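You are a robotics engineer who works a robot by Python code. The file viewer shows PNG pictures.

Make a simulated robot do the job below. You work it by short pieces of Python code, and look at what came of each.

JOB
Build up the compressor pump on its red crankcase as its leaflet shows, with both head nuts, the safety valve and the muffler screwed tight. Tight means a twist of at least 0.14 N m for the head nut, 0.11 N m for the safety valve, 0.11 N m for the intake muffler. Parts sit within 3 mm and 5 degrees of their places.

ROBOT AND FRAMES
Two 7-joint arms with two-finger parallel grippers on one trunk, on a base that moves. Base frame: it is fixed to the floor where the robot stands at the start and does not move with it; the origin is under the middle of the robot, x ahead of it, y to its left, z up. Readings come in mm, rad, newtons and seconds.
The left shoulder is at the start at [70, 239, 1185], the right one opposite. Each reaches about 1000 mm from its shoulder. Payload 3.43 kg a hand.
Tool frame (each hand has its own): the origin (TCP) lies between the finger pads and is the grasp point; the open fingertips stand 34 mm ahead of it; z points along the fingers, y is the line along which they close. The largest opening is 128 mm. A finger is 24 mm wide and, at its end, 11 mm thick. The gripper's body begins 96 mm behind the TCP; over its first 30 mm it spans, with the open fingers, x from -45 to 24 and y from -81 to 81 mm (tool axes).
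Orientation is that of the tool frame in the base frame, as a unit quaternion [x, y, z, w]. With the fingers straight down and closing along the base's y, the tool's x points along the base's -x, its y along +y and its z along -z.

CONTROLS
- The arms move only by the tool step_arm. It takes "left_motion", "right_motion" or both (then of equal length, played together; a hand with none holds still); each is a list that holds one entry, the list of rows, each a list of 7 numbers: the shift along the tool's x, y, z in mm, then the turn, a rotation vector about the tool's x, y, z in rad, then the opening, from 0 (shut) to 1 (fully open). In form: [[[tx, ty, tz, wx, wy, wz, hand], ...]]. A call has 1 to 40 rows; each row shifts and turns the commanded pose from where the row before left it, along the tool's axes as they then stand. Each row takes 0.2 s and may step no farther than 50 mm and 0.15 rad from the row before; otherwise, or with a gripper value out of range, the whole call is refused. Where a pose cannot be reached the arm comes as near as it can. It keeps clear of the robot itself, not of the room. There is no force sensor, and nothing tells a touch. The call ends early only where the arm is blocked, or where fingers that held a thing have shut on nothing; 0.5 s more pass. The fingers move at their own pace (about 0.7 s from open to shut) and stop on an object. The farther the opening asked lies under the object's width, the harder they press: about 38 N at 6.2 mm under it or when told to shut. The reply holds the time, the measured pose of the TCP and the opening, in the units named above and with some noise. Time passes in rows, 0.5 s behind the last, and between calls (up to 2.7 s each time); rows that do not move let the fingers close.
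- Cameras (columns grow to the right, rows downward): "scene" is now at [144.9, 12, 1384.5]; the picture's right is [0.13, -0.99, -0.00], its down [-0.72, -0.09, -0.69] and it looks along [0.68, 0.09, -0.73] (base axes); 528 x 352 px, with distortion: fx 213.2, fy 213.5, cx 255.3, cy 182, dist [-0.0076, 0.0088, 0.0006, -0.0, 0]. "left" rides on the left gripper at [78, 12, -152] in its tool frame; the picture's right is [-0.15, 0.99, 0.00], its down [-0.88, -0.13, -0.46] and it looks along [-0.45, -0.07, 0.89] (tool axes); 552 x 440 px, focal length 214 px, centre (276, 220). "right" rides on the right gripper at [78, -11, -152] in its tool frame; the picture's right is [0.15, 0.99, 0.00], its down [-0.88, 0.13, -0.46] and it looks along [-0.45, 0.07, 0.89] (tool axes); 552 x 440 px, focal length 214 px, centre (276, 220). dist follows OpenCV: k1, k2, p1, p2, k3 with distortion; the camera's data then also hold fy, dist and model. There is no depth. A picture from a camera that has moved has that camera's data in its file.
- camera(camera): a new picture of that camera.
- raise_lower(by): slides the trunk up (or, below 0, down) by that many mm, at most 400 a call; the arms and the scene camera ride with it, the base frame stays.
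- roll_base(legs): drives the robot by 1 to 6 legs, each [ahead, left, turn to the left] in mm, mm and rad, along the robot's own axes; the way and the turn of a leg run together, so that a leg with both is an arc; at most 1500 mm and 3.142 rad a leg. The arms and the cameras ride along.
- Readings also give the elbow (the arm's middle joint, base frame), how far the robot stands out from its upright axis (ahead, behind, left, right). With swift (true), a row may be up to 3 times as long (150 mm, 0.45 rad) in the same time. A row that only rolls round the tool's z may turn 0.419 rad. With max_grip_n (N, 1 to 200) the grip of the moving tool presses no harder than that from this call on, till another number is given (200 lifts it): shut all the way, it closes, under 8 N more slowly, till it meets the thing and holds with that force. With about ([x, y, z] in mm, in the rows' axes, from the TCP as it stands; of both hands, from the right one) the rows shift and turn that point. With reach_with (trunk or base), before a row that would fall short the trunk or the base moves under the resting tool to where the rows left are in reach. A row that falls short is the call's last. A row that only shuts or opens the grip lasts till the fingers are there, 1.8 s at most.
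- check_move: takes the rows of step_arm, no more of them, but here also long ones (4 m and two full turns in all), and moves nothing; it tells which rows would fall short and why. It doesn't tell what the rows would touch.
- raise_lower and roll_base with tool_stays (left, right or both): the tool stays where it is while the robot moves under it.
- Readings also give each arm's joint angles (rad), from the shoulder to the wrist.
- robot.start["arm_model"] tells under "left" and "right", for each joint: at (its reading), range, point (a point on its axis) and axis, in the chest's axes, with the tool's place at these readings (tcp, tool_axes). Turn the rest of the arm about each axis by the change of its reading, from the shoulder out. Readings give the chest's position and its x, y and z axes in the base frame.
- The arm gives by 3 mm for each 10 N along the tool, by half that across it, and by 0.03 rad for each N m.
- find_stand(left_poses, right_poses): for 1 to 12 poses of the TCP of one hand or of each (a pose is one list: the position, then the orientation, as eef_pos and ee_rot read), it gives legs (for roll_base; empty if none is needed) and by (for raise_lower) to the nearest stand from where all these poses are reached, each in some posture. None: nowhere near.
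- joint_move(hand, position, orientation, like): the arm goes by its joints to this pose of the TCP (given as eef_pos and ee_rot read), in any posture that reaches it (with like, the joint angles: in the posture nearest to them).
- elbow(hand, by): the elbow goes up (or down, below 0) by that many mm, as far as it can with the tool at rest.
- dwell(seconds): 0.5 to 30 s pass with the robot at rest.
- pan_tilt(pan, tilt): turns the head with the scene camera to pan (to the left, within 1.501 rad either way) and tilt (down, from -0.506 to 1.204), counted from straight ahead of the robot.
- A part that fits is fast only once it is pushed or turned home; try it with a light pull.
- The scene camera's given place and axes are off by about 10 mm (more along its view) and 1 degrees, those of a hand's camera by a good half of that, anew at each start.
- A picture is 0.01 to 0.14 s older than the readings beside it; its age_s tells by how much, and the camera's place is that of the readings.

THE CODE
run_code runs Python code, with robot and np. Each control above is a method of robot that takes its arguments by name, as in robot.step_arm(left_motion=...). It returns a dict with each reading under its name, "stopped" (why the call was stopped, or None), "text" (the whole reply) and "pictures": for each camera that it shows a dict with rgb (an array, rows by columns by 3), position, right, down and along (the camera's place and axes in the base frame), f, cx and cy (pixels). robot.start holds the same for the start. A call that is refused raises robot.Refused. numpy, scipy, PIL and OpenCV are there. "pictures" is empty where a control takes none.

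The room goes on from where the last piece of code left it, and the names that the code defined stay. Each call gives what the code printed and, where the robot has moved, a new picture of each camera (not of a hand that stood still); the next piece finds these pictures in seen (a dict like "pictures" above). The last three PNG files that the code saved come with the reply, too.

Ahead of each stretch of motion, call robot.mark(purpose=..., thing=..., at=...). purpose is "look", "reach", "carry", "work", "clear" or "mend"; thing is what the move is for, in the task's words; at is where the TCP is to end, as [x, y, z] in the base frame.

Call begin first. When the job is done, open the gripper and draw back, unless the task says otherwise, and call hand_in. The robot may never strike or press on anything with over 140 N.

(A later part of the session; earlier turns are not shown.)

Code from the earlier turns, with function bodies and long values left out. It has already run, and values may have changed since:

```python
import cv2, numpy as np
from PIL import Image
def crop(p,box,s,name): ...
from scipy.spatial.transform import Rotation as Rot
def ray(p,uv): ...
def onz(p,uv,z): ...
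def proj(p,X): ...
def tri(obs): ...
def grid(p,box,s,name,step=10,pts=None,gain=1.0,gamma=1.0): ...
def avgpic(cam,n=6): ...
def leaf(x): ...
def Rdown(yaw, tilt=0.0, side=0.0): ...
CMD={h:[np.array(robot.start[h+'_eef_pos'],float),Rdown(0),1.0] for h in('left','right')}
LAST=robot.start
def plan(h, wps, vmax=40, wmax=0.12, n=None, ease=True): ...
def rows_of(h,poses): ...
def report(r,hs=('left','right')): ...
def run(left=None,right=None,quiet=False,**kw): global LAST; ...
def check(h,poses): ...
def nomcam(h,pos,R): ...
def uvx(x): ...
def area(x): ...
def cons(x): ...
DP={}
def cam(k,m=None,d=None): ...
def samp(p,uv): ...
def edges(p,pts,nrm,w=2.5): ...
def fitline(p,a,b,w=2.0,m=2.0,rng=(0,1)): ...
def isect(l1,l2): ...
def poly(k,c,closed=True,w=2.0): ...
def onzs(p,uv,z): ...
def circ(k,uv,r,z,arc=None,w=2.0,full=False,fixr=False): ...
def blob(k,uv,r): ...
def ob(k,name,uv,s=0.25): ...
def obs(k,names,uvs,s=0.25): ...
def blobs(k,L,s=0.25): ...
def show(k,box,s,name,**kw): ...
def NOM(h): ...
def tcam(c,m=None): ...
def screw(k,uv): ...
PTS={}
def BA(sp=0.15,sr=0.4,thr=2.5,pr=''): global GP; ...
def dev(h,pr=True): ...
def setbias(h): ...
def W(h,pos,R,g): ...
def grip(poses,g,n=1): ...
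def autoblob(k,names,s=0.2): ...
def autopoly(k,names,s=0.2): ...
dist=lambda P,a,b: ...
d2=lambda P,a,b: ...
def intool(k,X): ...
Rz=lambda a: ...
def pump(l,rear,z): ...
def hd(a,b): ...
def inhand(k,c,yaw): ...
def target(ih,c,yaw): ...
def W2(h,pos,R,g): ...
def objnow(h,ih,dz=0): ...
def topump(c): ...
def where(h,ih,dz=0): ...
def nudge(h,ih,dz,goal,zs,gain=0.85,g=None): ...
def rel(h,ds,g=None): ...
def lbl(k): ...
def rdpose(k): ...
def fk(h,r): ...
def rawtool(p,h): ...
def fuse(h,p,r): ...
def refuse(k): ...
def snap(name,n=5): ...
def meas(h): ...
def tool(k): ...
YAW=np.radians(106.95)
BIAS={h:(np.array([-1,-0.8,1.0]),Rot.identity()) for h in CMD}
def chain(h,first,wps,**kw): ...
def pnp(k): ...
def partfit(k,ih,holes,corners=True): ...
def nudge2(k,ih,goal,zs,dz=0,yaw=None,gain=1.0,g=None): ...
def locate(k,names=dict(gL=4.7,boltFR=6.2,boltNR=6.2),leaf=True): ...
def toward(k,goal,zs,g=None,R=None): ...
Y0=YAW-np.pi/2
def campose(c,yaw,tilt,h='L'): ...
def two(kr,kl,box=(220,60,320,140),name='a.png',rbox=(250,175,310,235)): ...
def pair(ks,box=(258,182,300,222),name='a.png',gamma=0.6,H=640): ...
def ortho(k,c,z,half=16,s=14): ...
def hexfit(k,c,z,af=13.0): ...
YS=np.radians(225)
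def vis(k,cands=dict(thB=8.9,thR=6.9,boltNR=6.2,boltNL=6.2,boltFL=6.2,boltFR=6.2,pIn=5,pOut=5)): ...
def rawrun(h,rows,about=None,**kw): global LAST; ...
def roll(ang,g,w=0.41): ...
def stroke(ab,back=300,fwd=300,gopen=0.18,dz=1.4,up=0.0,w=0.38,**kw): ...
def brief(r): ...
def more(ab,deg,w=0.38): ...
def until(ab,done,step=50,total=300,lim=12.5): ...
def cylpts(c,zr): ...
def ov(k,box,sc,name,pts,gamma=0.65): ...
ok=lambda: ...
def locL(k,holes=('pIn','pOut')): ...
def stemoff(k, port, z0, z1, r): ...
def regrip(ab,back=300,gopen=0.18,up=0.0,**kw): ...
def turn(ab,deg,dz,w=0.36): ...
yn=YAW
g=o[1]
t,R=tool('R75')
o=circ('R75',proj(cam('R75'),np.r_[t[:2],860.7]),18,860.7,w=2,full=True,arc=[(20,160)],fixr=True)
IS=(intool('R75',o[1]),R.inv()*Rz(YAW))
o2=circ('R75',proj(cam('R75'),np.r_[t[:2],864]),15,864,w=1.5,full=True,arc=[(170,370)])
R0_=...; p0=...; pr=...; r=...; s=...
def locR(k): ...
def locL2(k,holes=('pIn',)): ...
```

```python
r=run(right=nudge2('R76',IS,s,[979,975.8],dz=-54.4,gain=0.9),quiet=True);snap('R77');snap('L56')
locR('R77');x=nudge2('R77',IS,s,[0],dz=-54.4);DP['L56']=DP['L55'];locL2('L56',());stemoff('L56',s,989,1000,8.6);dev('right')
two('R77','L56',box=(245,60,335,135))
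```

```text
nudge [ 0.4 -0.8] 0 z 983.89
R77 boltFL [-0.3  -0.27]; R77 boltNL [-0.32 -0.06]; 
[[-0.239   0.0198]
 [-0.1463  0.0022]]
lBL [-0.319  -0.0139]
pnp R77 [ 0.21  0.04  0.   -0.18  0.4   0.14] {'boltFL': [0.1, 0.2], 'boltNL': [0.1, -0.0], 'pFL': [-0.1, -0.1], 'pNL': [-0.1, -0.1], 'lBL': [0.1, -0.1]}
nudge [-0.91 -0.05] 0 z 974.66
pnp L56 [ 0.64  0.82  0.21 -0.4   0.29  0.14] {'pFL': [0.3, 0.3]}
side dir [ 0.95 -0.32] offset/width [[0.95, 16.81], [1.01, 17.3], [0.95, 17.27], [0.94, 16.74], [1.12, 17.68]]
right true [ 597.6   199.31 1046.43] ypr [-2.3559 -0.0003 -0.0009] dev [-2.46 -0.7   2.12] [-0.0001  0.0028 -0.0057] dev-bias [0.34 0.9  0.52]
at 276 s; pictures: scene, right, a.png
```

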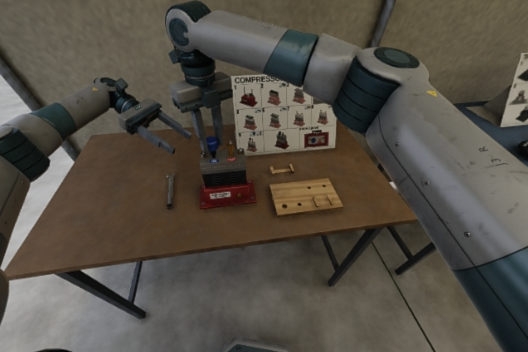

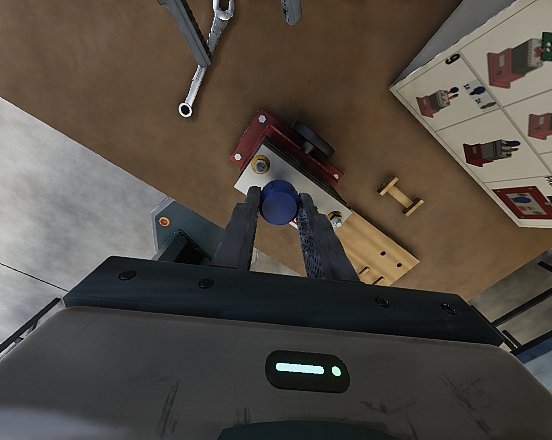

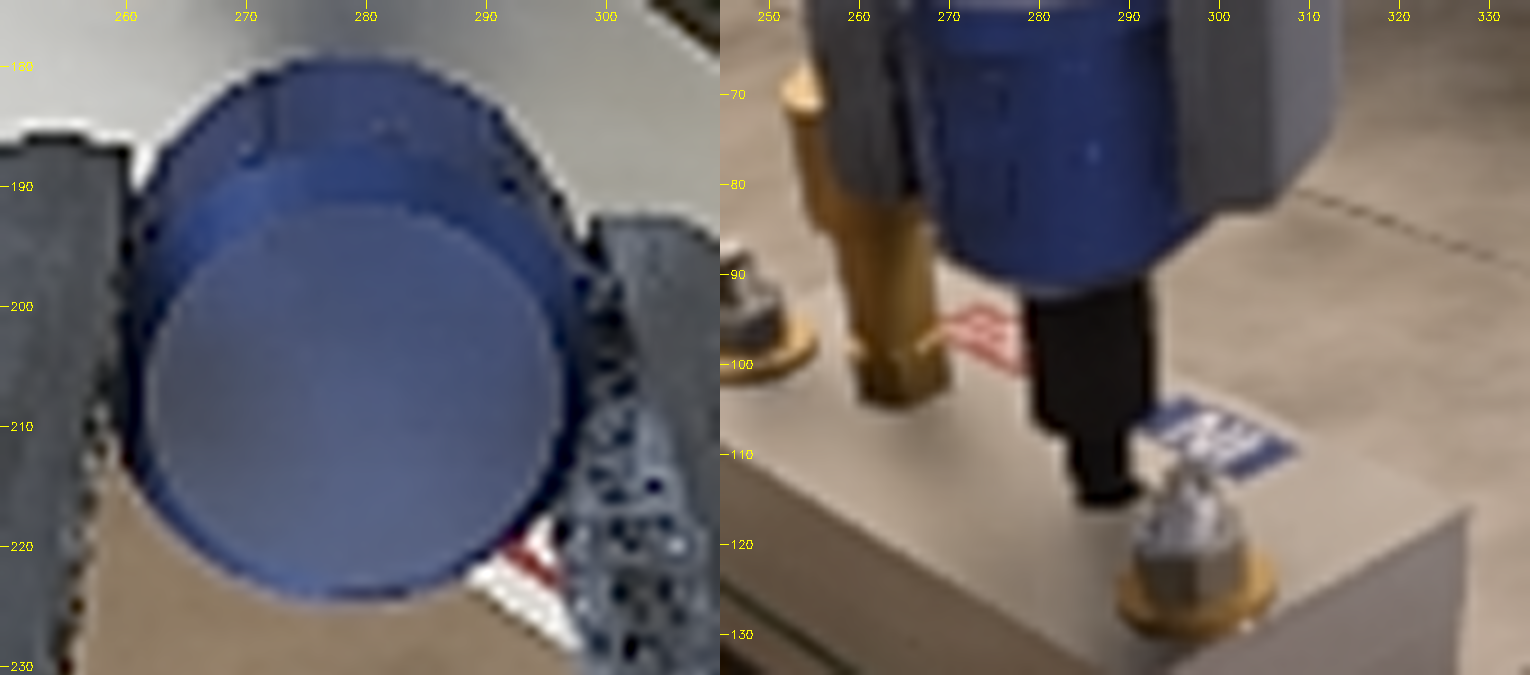

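```python
robot.mark(purpose='work',thing='intake muffler',at=[s[0],s[1],1036])
r=run(right=nudge2('R77',IS,s,[974.3,972.5,970,966.5],dz=-54.4,gain=0.8),quiet=True);snap('R78');snap('L57')
locR('R78');x=nudge2('R78',IS,s,[0],dz=-54.4);dev('right')
two('R78','L57',box=(245,60,335,135))
```

```text
nudge [-0.73 -0.04] 0 z 974.66
R78 boltFL [-0.15 -0.52]; R78 boltNL [-0.26 -0.36]; 
[[-0.1796 -0.0953]
 [ 0.0399  0.0666]]
lBL [ 0.5457 -0.217 ]
pnp R78 [ 0.05 -0.04  0.51 -0.56  0.06 -0.17] {'boltFL': [0.1, 0.2], 'boltNL': [0.2, 0.2], 'pFL': [0.1, -0.2], 'pNL': [-0.2, -0.2], 'lBL': [-0.4, -0.1]}
nudge [0.26 0.33] 0 z 967.68
right true [ 596.78  198.94 1039.9 ] ypr [-2.356   0.0001 -0.0011] dev [-2.55 -1.03  3.76] [ 0.0004  0.0027 -0.0058] dev-bias [0.25 0.57 2.16]
at 277 s; pictures: scene, right, a.png
```

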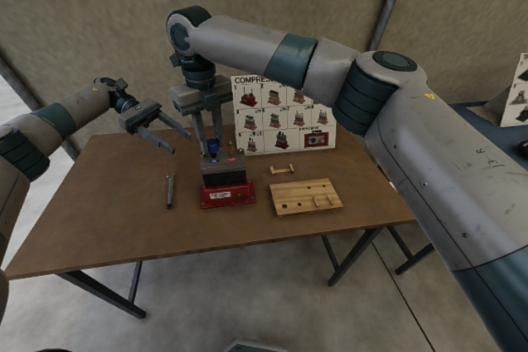

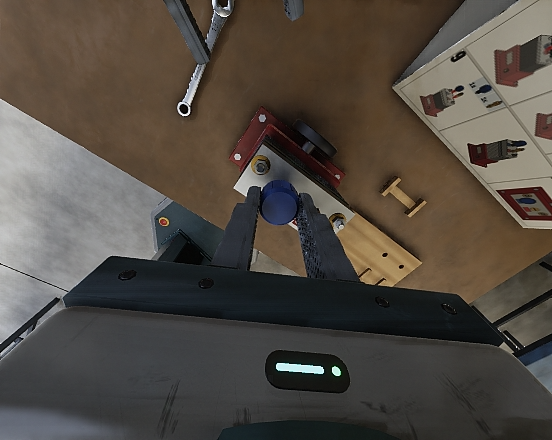

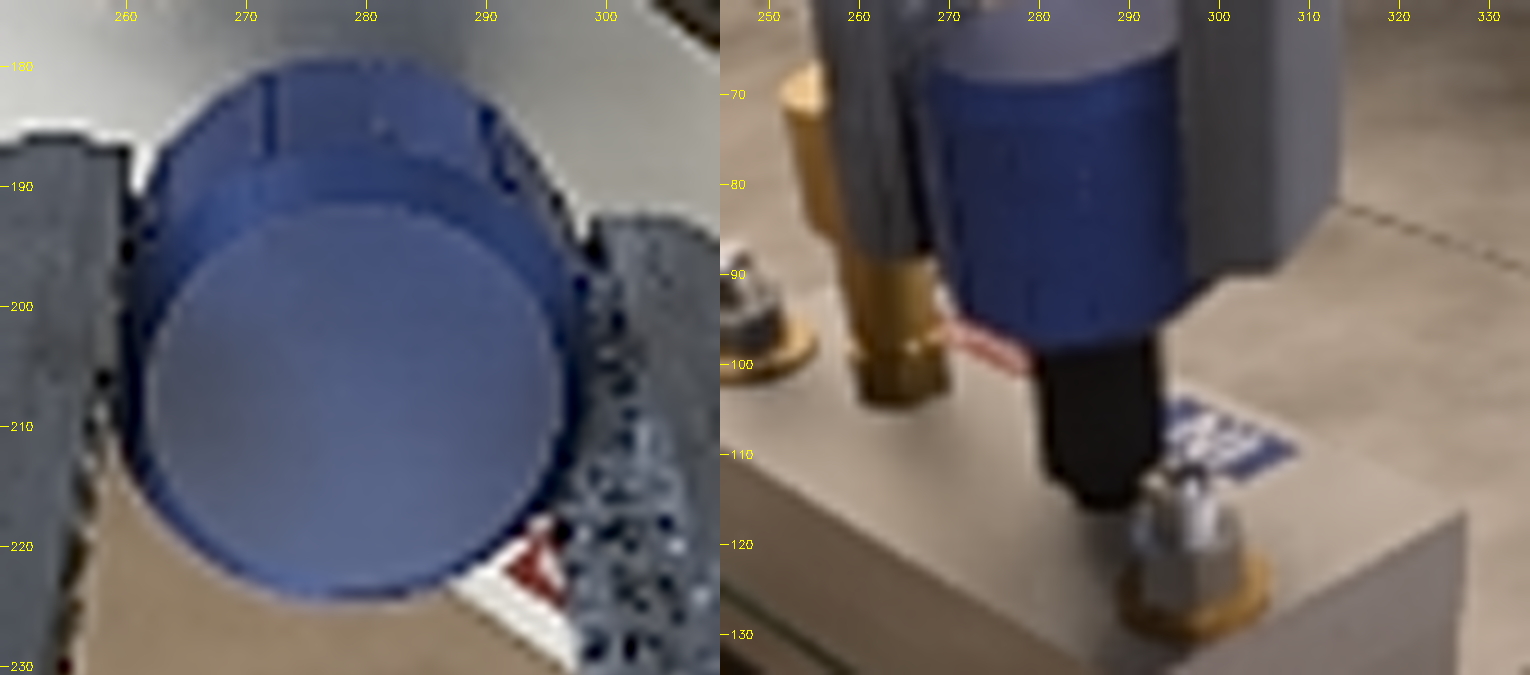

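```python
AB=[1.3,0,0]
turn(AB,300,1.0);snap('R79');snap('L58')
if not LAST['stopped']:
    regrip(AB,gopen=0.335,up=1.3,max_grip_n=24);snap('R80');turn(AB,300,1.2);snap('R81');snap('L59')
pair(['R78','R79','R80','R81'],box=(257,175,301,228),H=420);pair(['L57','L58','L59'],box=(265,85,305,125),name='b.png',gamma=0.7,H=480)
```

```text
t 280.6 z 1038.11 dev [-2.3 -2.   3. ] rot [ -2.1   3.  -11.5] open 34.3 q7 2.618
t 285.0 z 1038.37 dev [-3.2 -0.8  1.9] rot [-1.5  4.3 -7. ] open 34.7 q7 -2.595
t 288.8 z 1037.93 dev [-2.9 -1.7  2.7] rot [-3.5  3.4 -8.7] open 34.7 q7 2.616
at 289 s; pictures: scene, right, a.png, b.png
```

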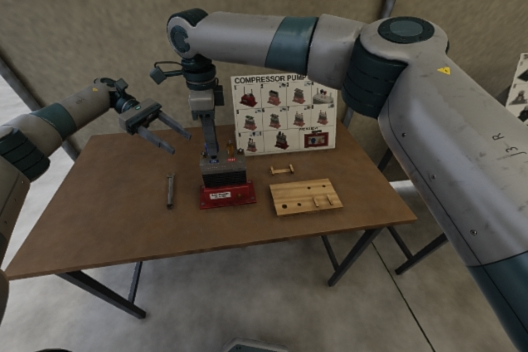

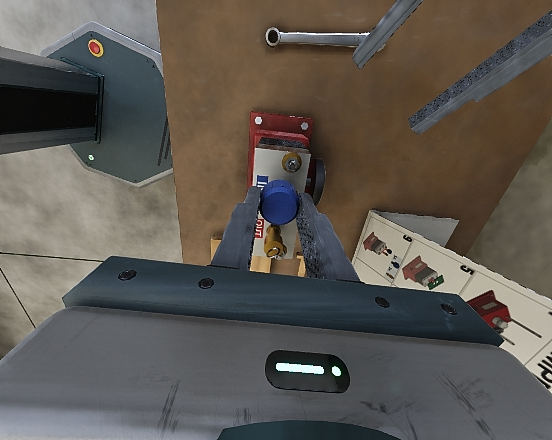

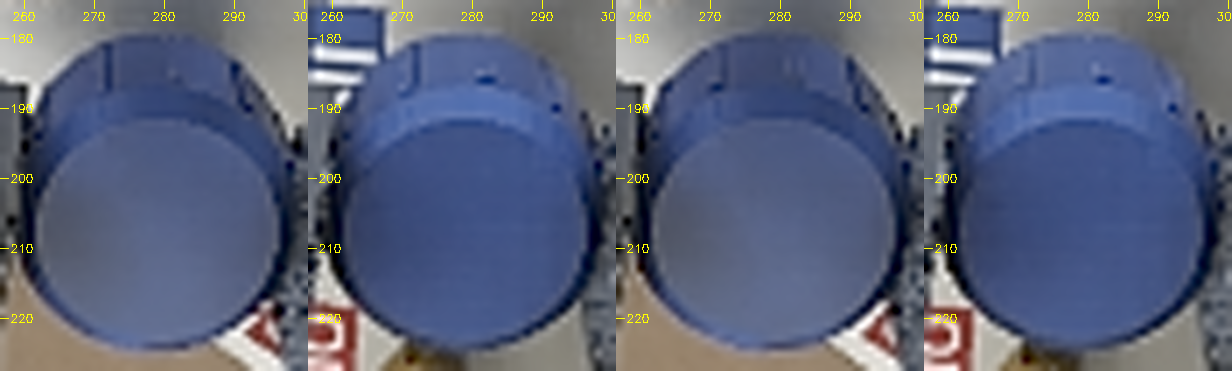

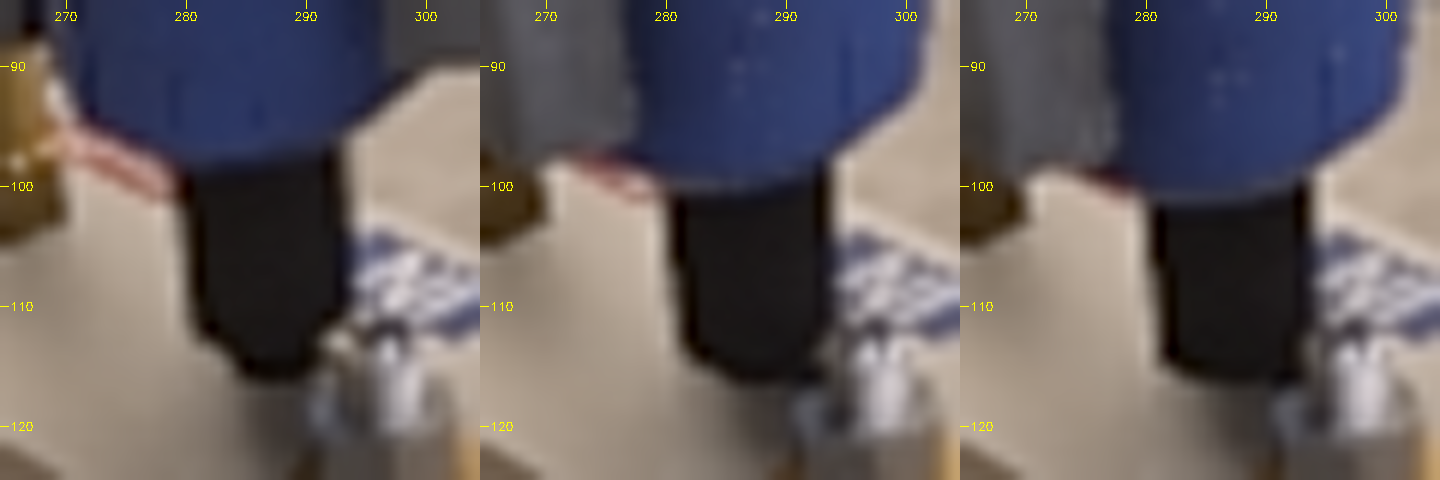

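```python
regrip(AB,gopen=0.335,up=1.0);turn(AB,300,1.2);snap('R82');snap('L60')
regrip(AB,gopen=0.335,up=0.5);snap('R83');turn(AB,170,0.7);snap('R84');snap('L61')
pair(['R81','R82','R83','R84'],box=(257,175,301,228),H=420);pair(['L59','L60','L61'],box=(265,85,305,125),name='b.png',gamma=0.7,H=480)
```

```text
t 293.4 z 1038.12 dev [-3.1 -1.4  1.9] rot [-1.5  2.8 -5.5] open 34.7 q7 -2.595
t 297.2 z 1037.43 dev [-1.9 -1.7  2.4] rot [-2.6 -0.7 -8.5] open 34.6 q7 2.62
t 301.9 z 1037.15 dev [-2.6 -1.1  1.6] rot [  1.7   4.7 -10.9] open 34.7 q7 -2.59
t 304.5 z 1036.17 dev [-2.8 -0.3  1.3] rot [-0.6 -1.8 -5.6] open 34.7 q7 0.363
at 305 s; pictures: scene, right, a.png, b.png
```

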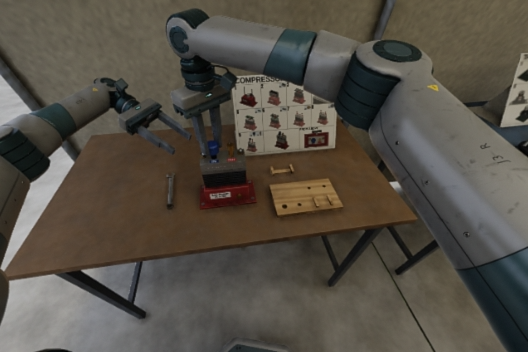

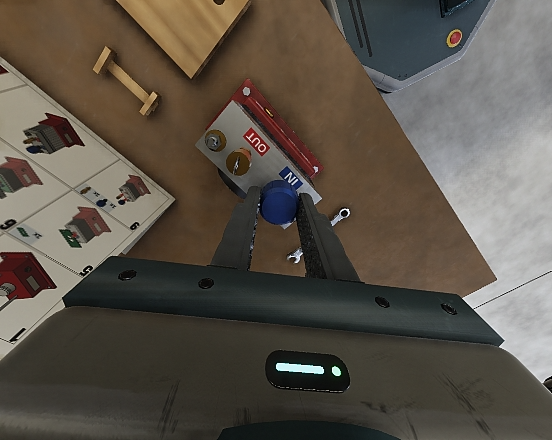

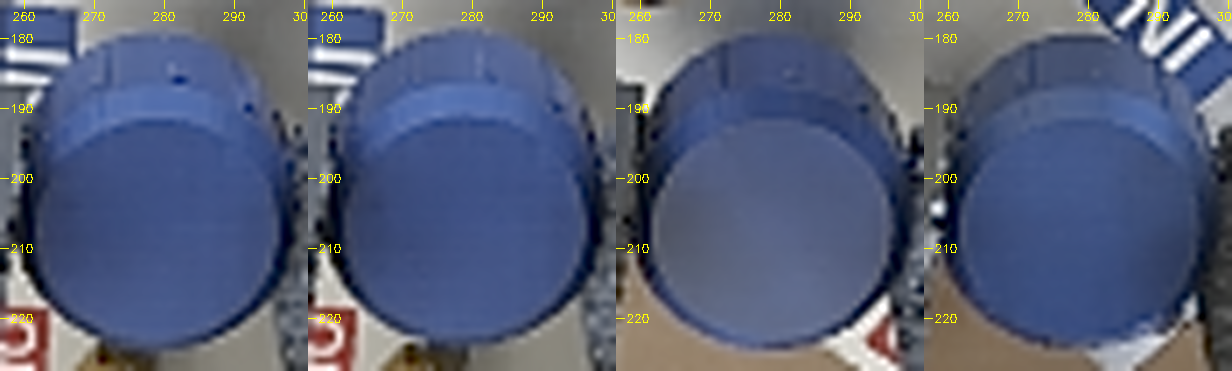

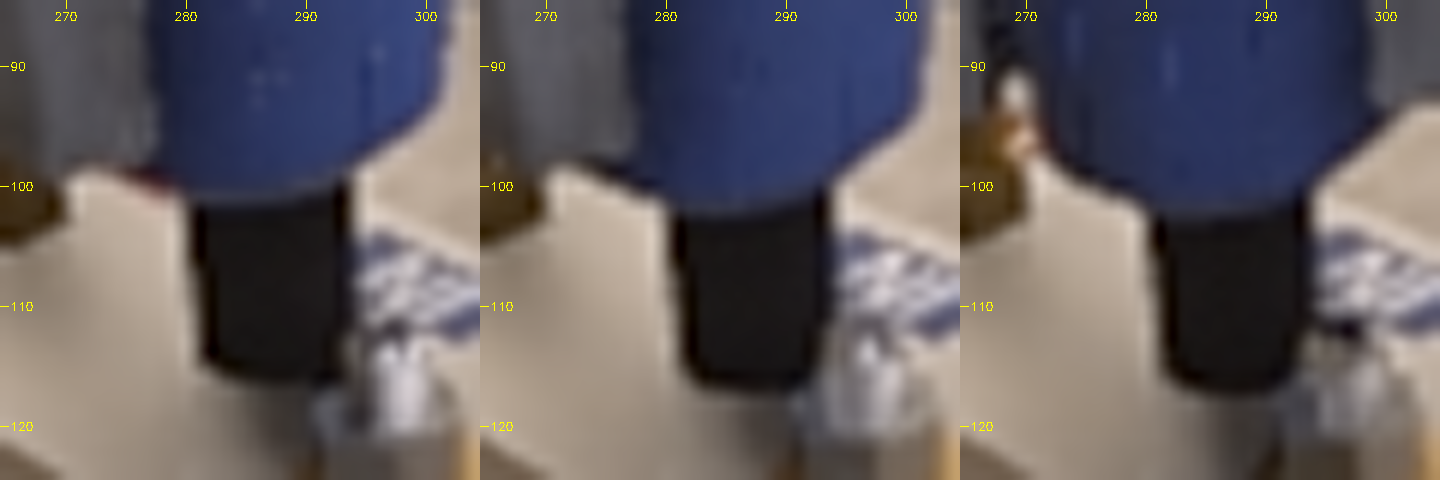

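```python
ks=['R84']
for i in range(4):
    more(AB,17,0.15);k='R%d'%(85+i);snap(k);ks.append(k)
    if dev('right',False)[1].as_rotvec()[2]>0.003: break
pair(ks[-4:],box=(257,175,301,205),H=250)
```

```text
t 305.5 z 1035.88 dev [-2.9 -1.1  1. ] rot [ 2.  -0.1 -0.5] open 34.6 q7 0.656
t 306.5 z 1036.28 dev [-2.5 -0.7  1.4] rot [-2.9  0.8  7. ] open 34.3 q7 0.939
at 306 s; pictures: scene, right, a.png
```

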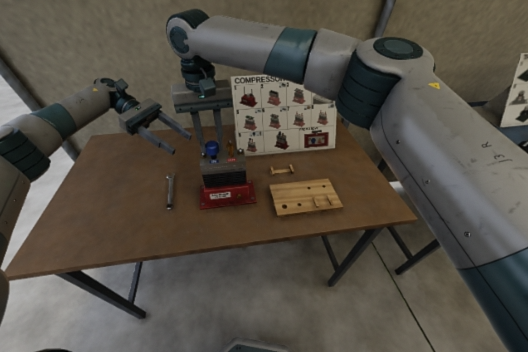

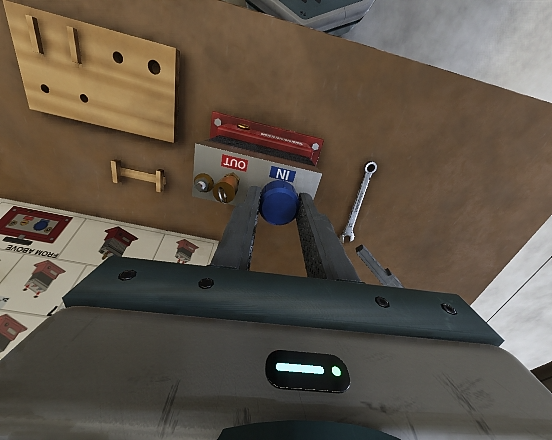

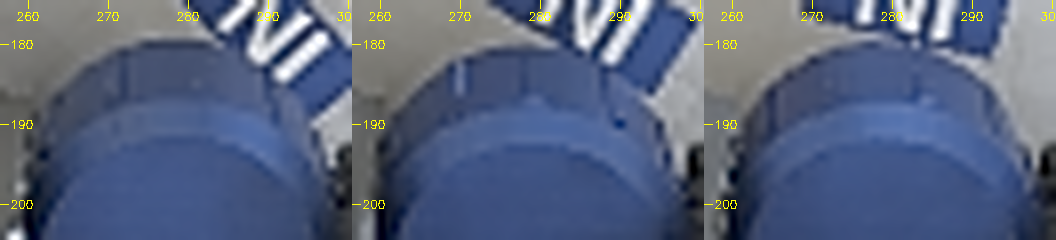

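```python
p0,R0_,_=CMD['right'];e=[590,70,1120]
robot.mark(purpose='clear',thing='intake muffler',at=e)
pr=chain('right',[(p0,R0_,0.335)],[(p0+[0,0,50],R0_,0.335),(e,Rdown(Y0),1.0)],vmax=25)
r=run(right=pr);snap('R90',8);snap('L70',8);snap('S70',8)
locate('R90',dict(thB=8.9,thR=6.9,boltNR=6.2,boltFR=6.2),False)
partfit('R90',inhand('R90',pump(-0.3,-0.8,973),YAW),[])
print('left nut flats',[hexfit(k,PTS['studLt'],982.1) for k in('R52','R58','R64','R76','R82')],'right nut',[hexfit(k,PTS['studRt'],982.1) for k in('R70','R84','R90')])
grid(L70,(215,40,350,250),5,'a.png',gamma=0.75,step=0)
u=proj(cam('R90'),pump(0,0,990)).astype(int);grid(R90['rgb'][::-1,::-1],(551-u[0]-80,439-u[1]-45,551-u[0]+90,439-u[1]+60),7,'b.png',gamma=0.75,step=0)
Image.fromarray(np.vstack([cv2.resize(p['rgb'][60:240,50:430].astype(np.uint8),None,fx=3,fy=3,interpolation=cv2.INTER_CUBIC) for p in(S1,S70)])).save('c.png')
```

```text
right pos [ 586.9   68.6 1123.4] err [-3.1 -1.4  3.4] roterr [ 0.004 -0.001 -0.007] open 127.7 q [1.843, 0.108, -1.47, 1.445, 1.82, -1.723, 1.084]
t 309.1 stopped None chest [4.8, 1.8, 1182.1]
R90 thB [-0.01 -0.38]; R90 thR [ 0.06 -0.47]; R90 boltNR [-0.06 -0.52]; R90 boltFR [-0.11 -0.59]; 
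pnp R90 [ 0.03  0.59 -0.02 -0.61  0.03 -0.03] {'thB': [-0.0, -0.1], 'thR': [-0.1, 0.0], 'boltNR': [0.0, 0.1], 'boltFR': [0.1, 0.2]}
partfit shift [-0.05 -0.06 -0.29 -2.23  0.06  3.68] maxres 0.2 pump [ -0.34  -0.87 972.71] [0.0037 0.0021 0.0007]
left nut flats [46, 45, 0, 44, 46] right nut [50, 32, 50]
at 309 s; pictures: scene, right, a.png, b.png, c.png
```

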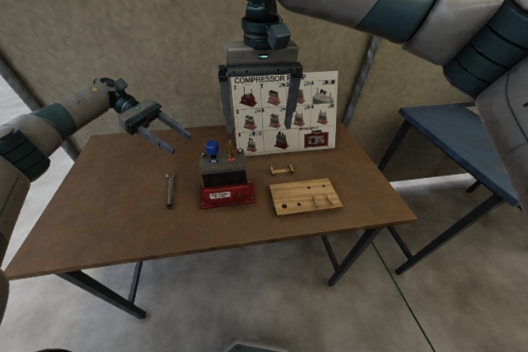

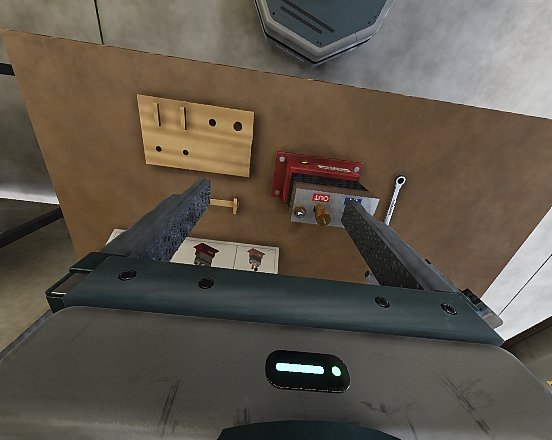

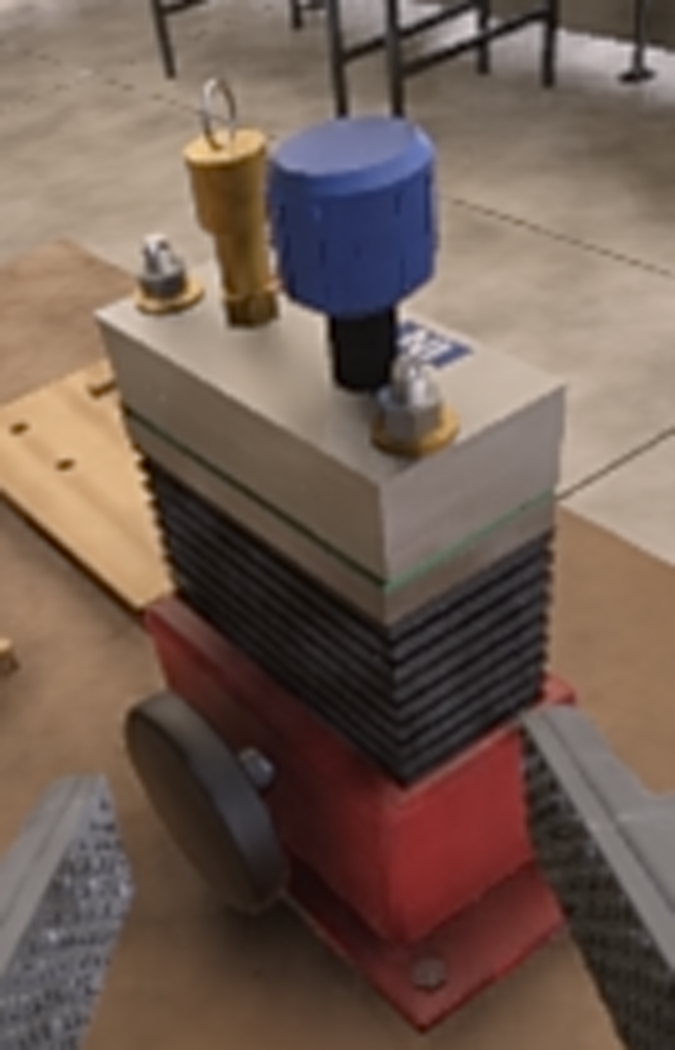

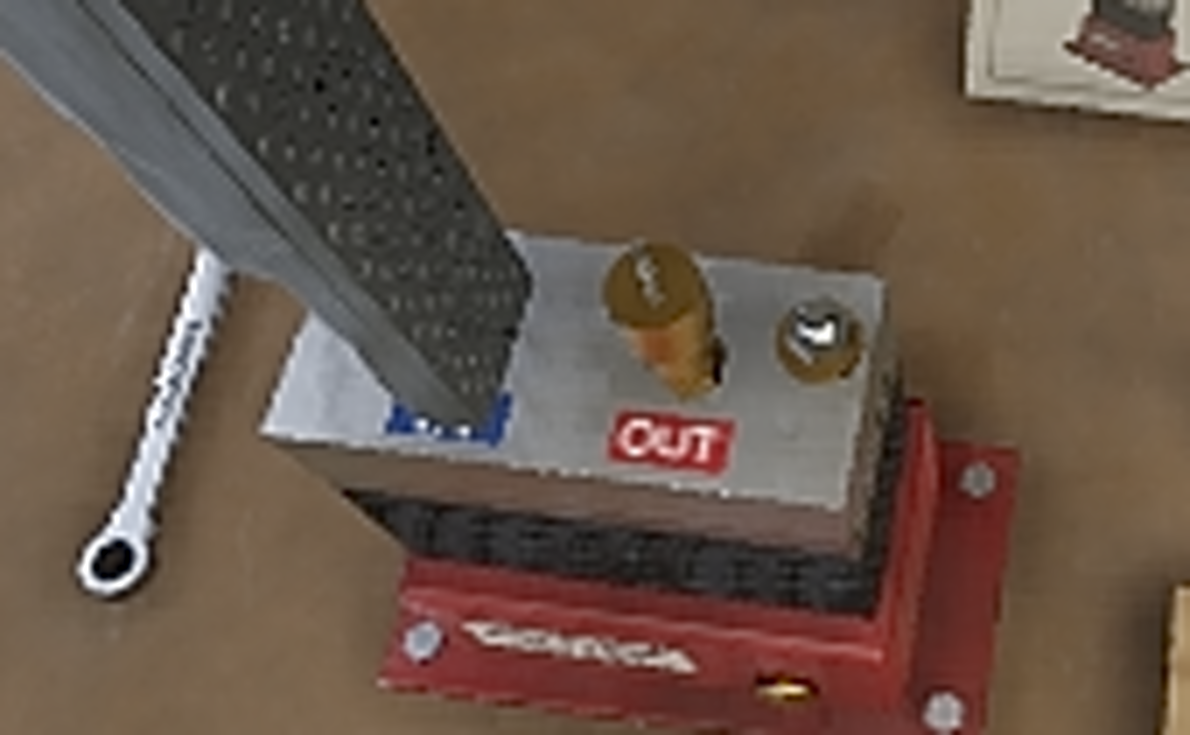

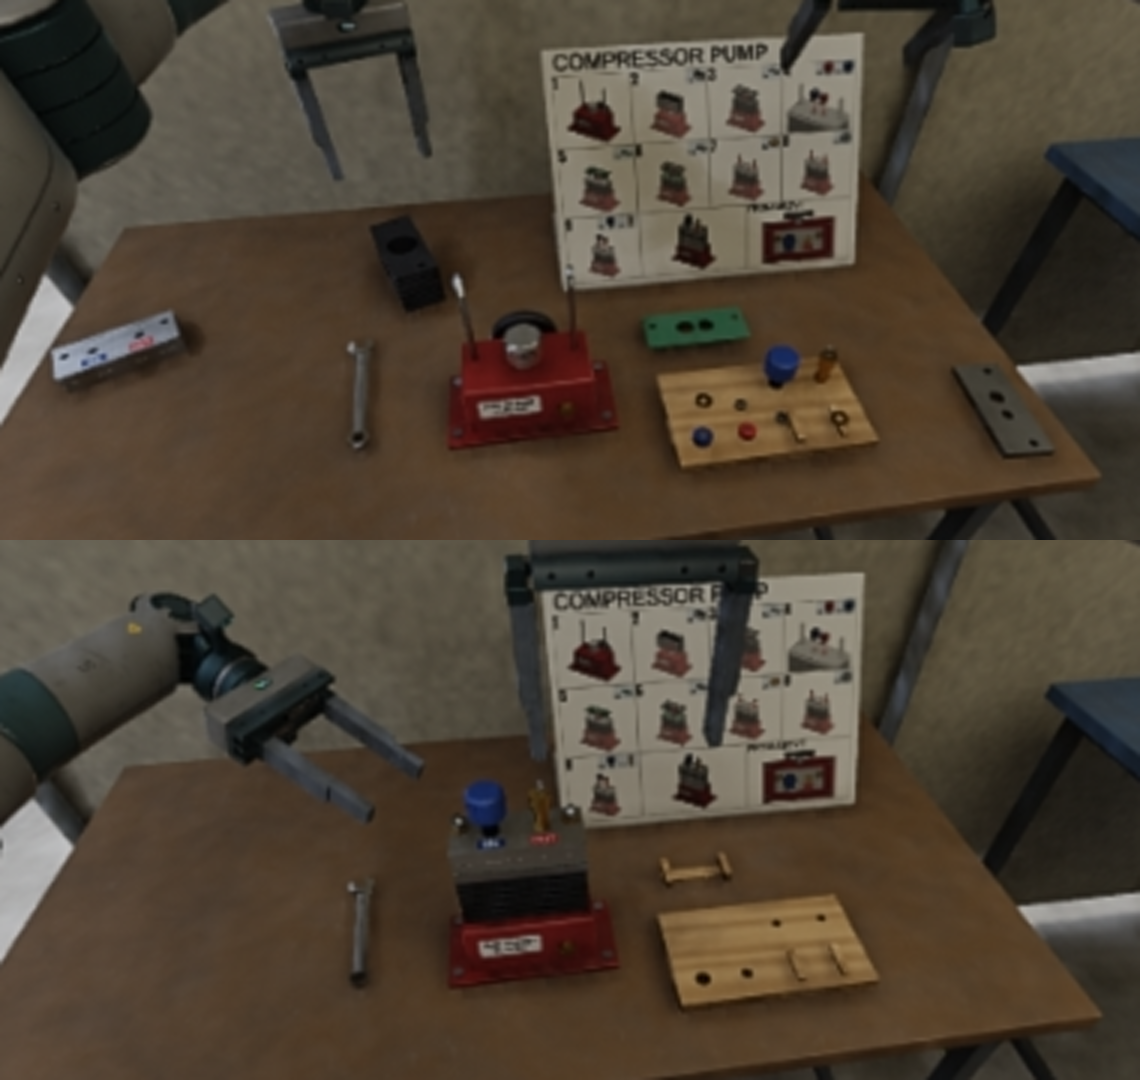

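```python
pl_,Rl_,_=CMD['left'];pr_,Rr_,_=CMD['right'];e=pr_+[-60,-90,30]
robot.mark(purpose='clear',thing='compressor pump',at=e.tolist())
r=run(left=plan('left',[(pl_+[0,70,70],Rl_,1.0)],n=5),right=plan('right',[(e,Rr_,1.0)],n=5))
```

```text
left pos [ 661.8  415.5 1050.7] err [-2.3 -2.1  1.8] roterr [-0.005  0.005 -0.005] open 127.8 q [1.492, 0.799, -1.445, 0.616, -0.585, 1.99, -1.794]
right pos [ 525.1  -22.3 1153.1] err [-4.9 -2.3  3.1] roterr [ 0.002 -0.002 -0.009] open 127.7 q [1.892, 0.335, -1.415, 1.77, 1.92, -1.752, 1.204]
t 311.5 stopped None chest [6.0, 1.9, 1182.6]
at 312 s; pictures: scene, right, left
```

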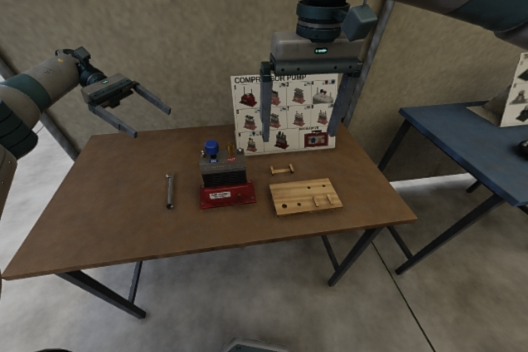

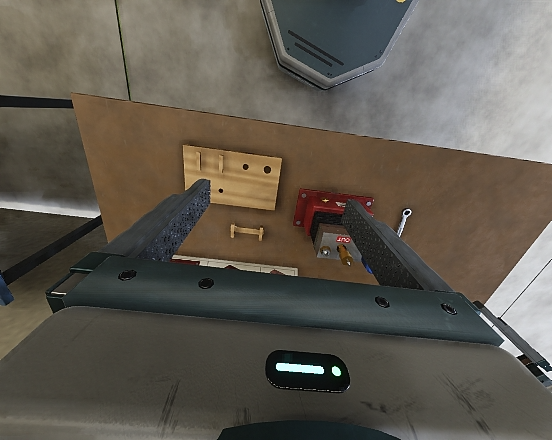

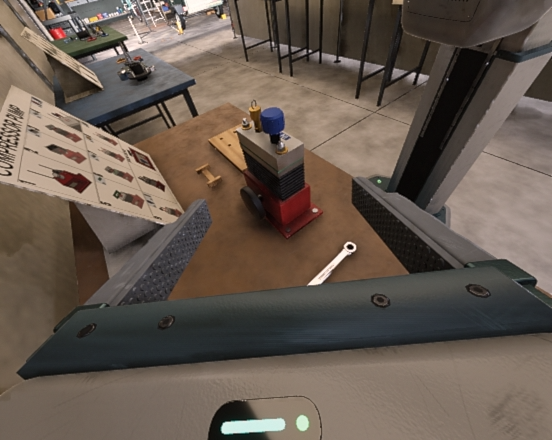

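Request:
hand_in()

```text
Handed in.
```

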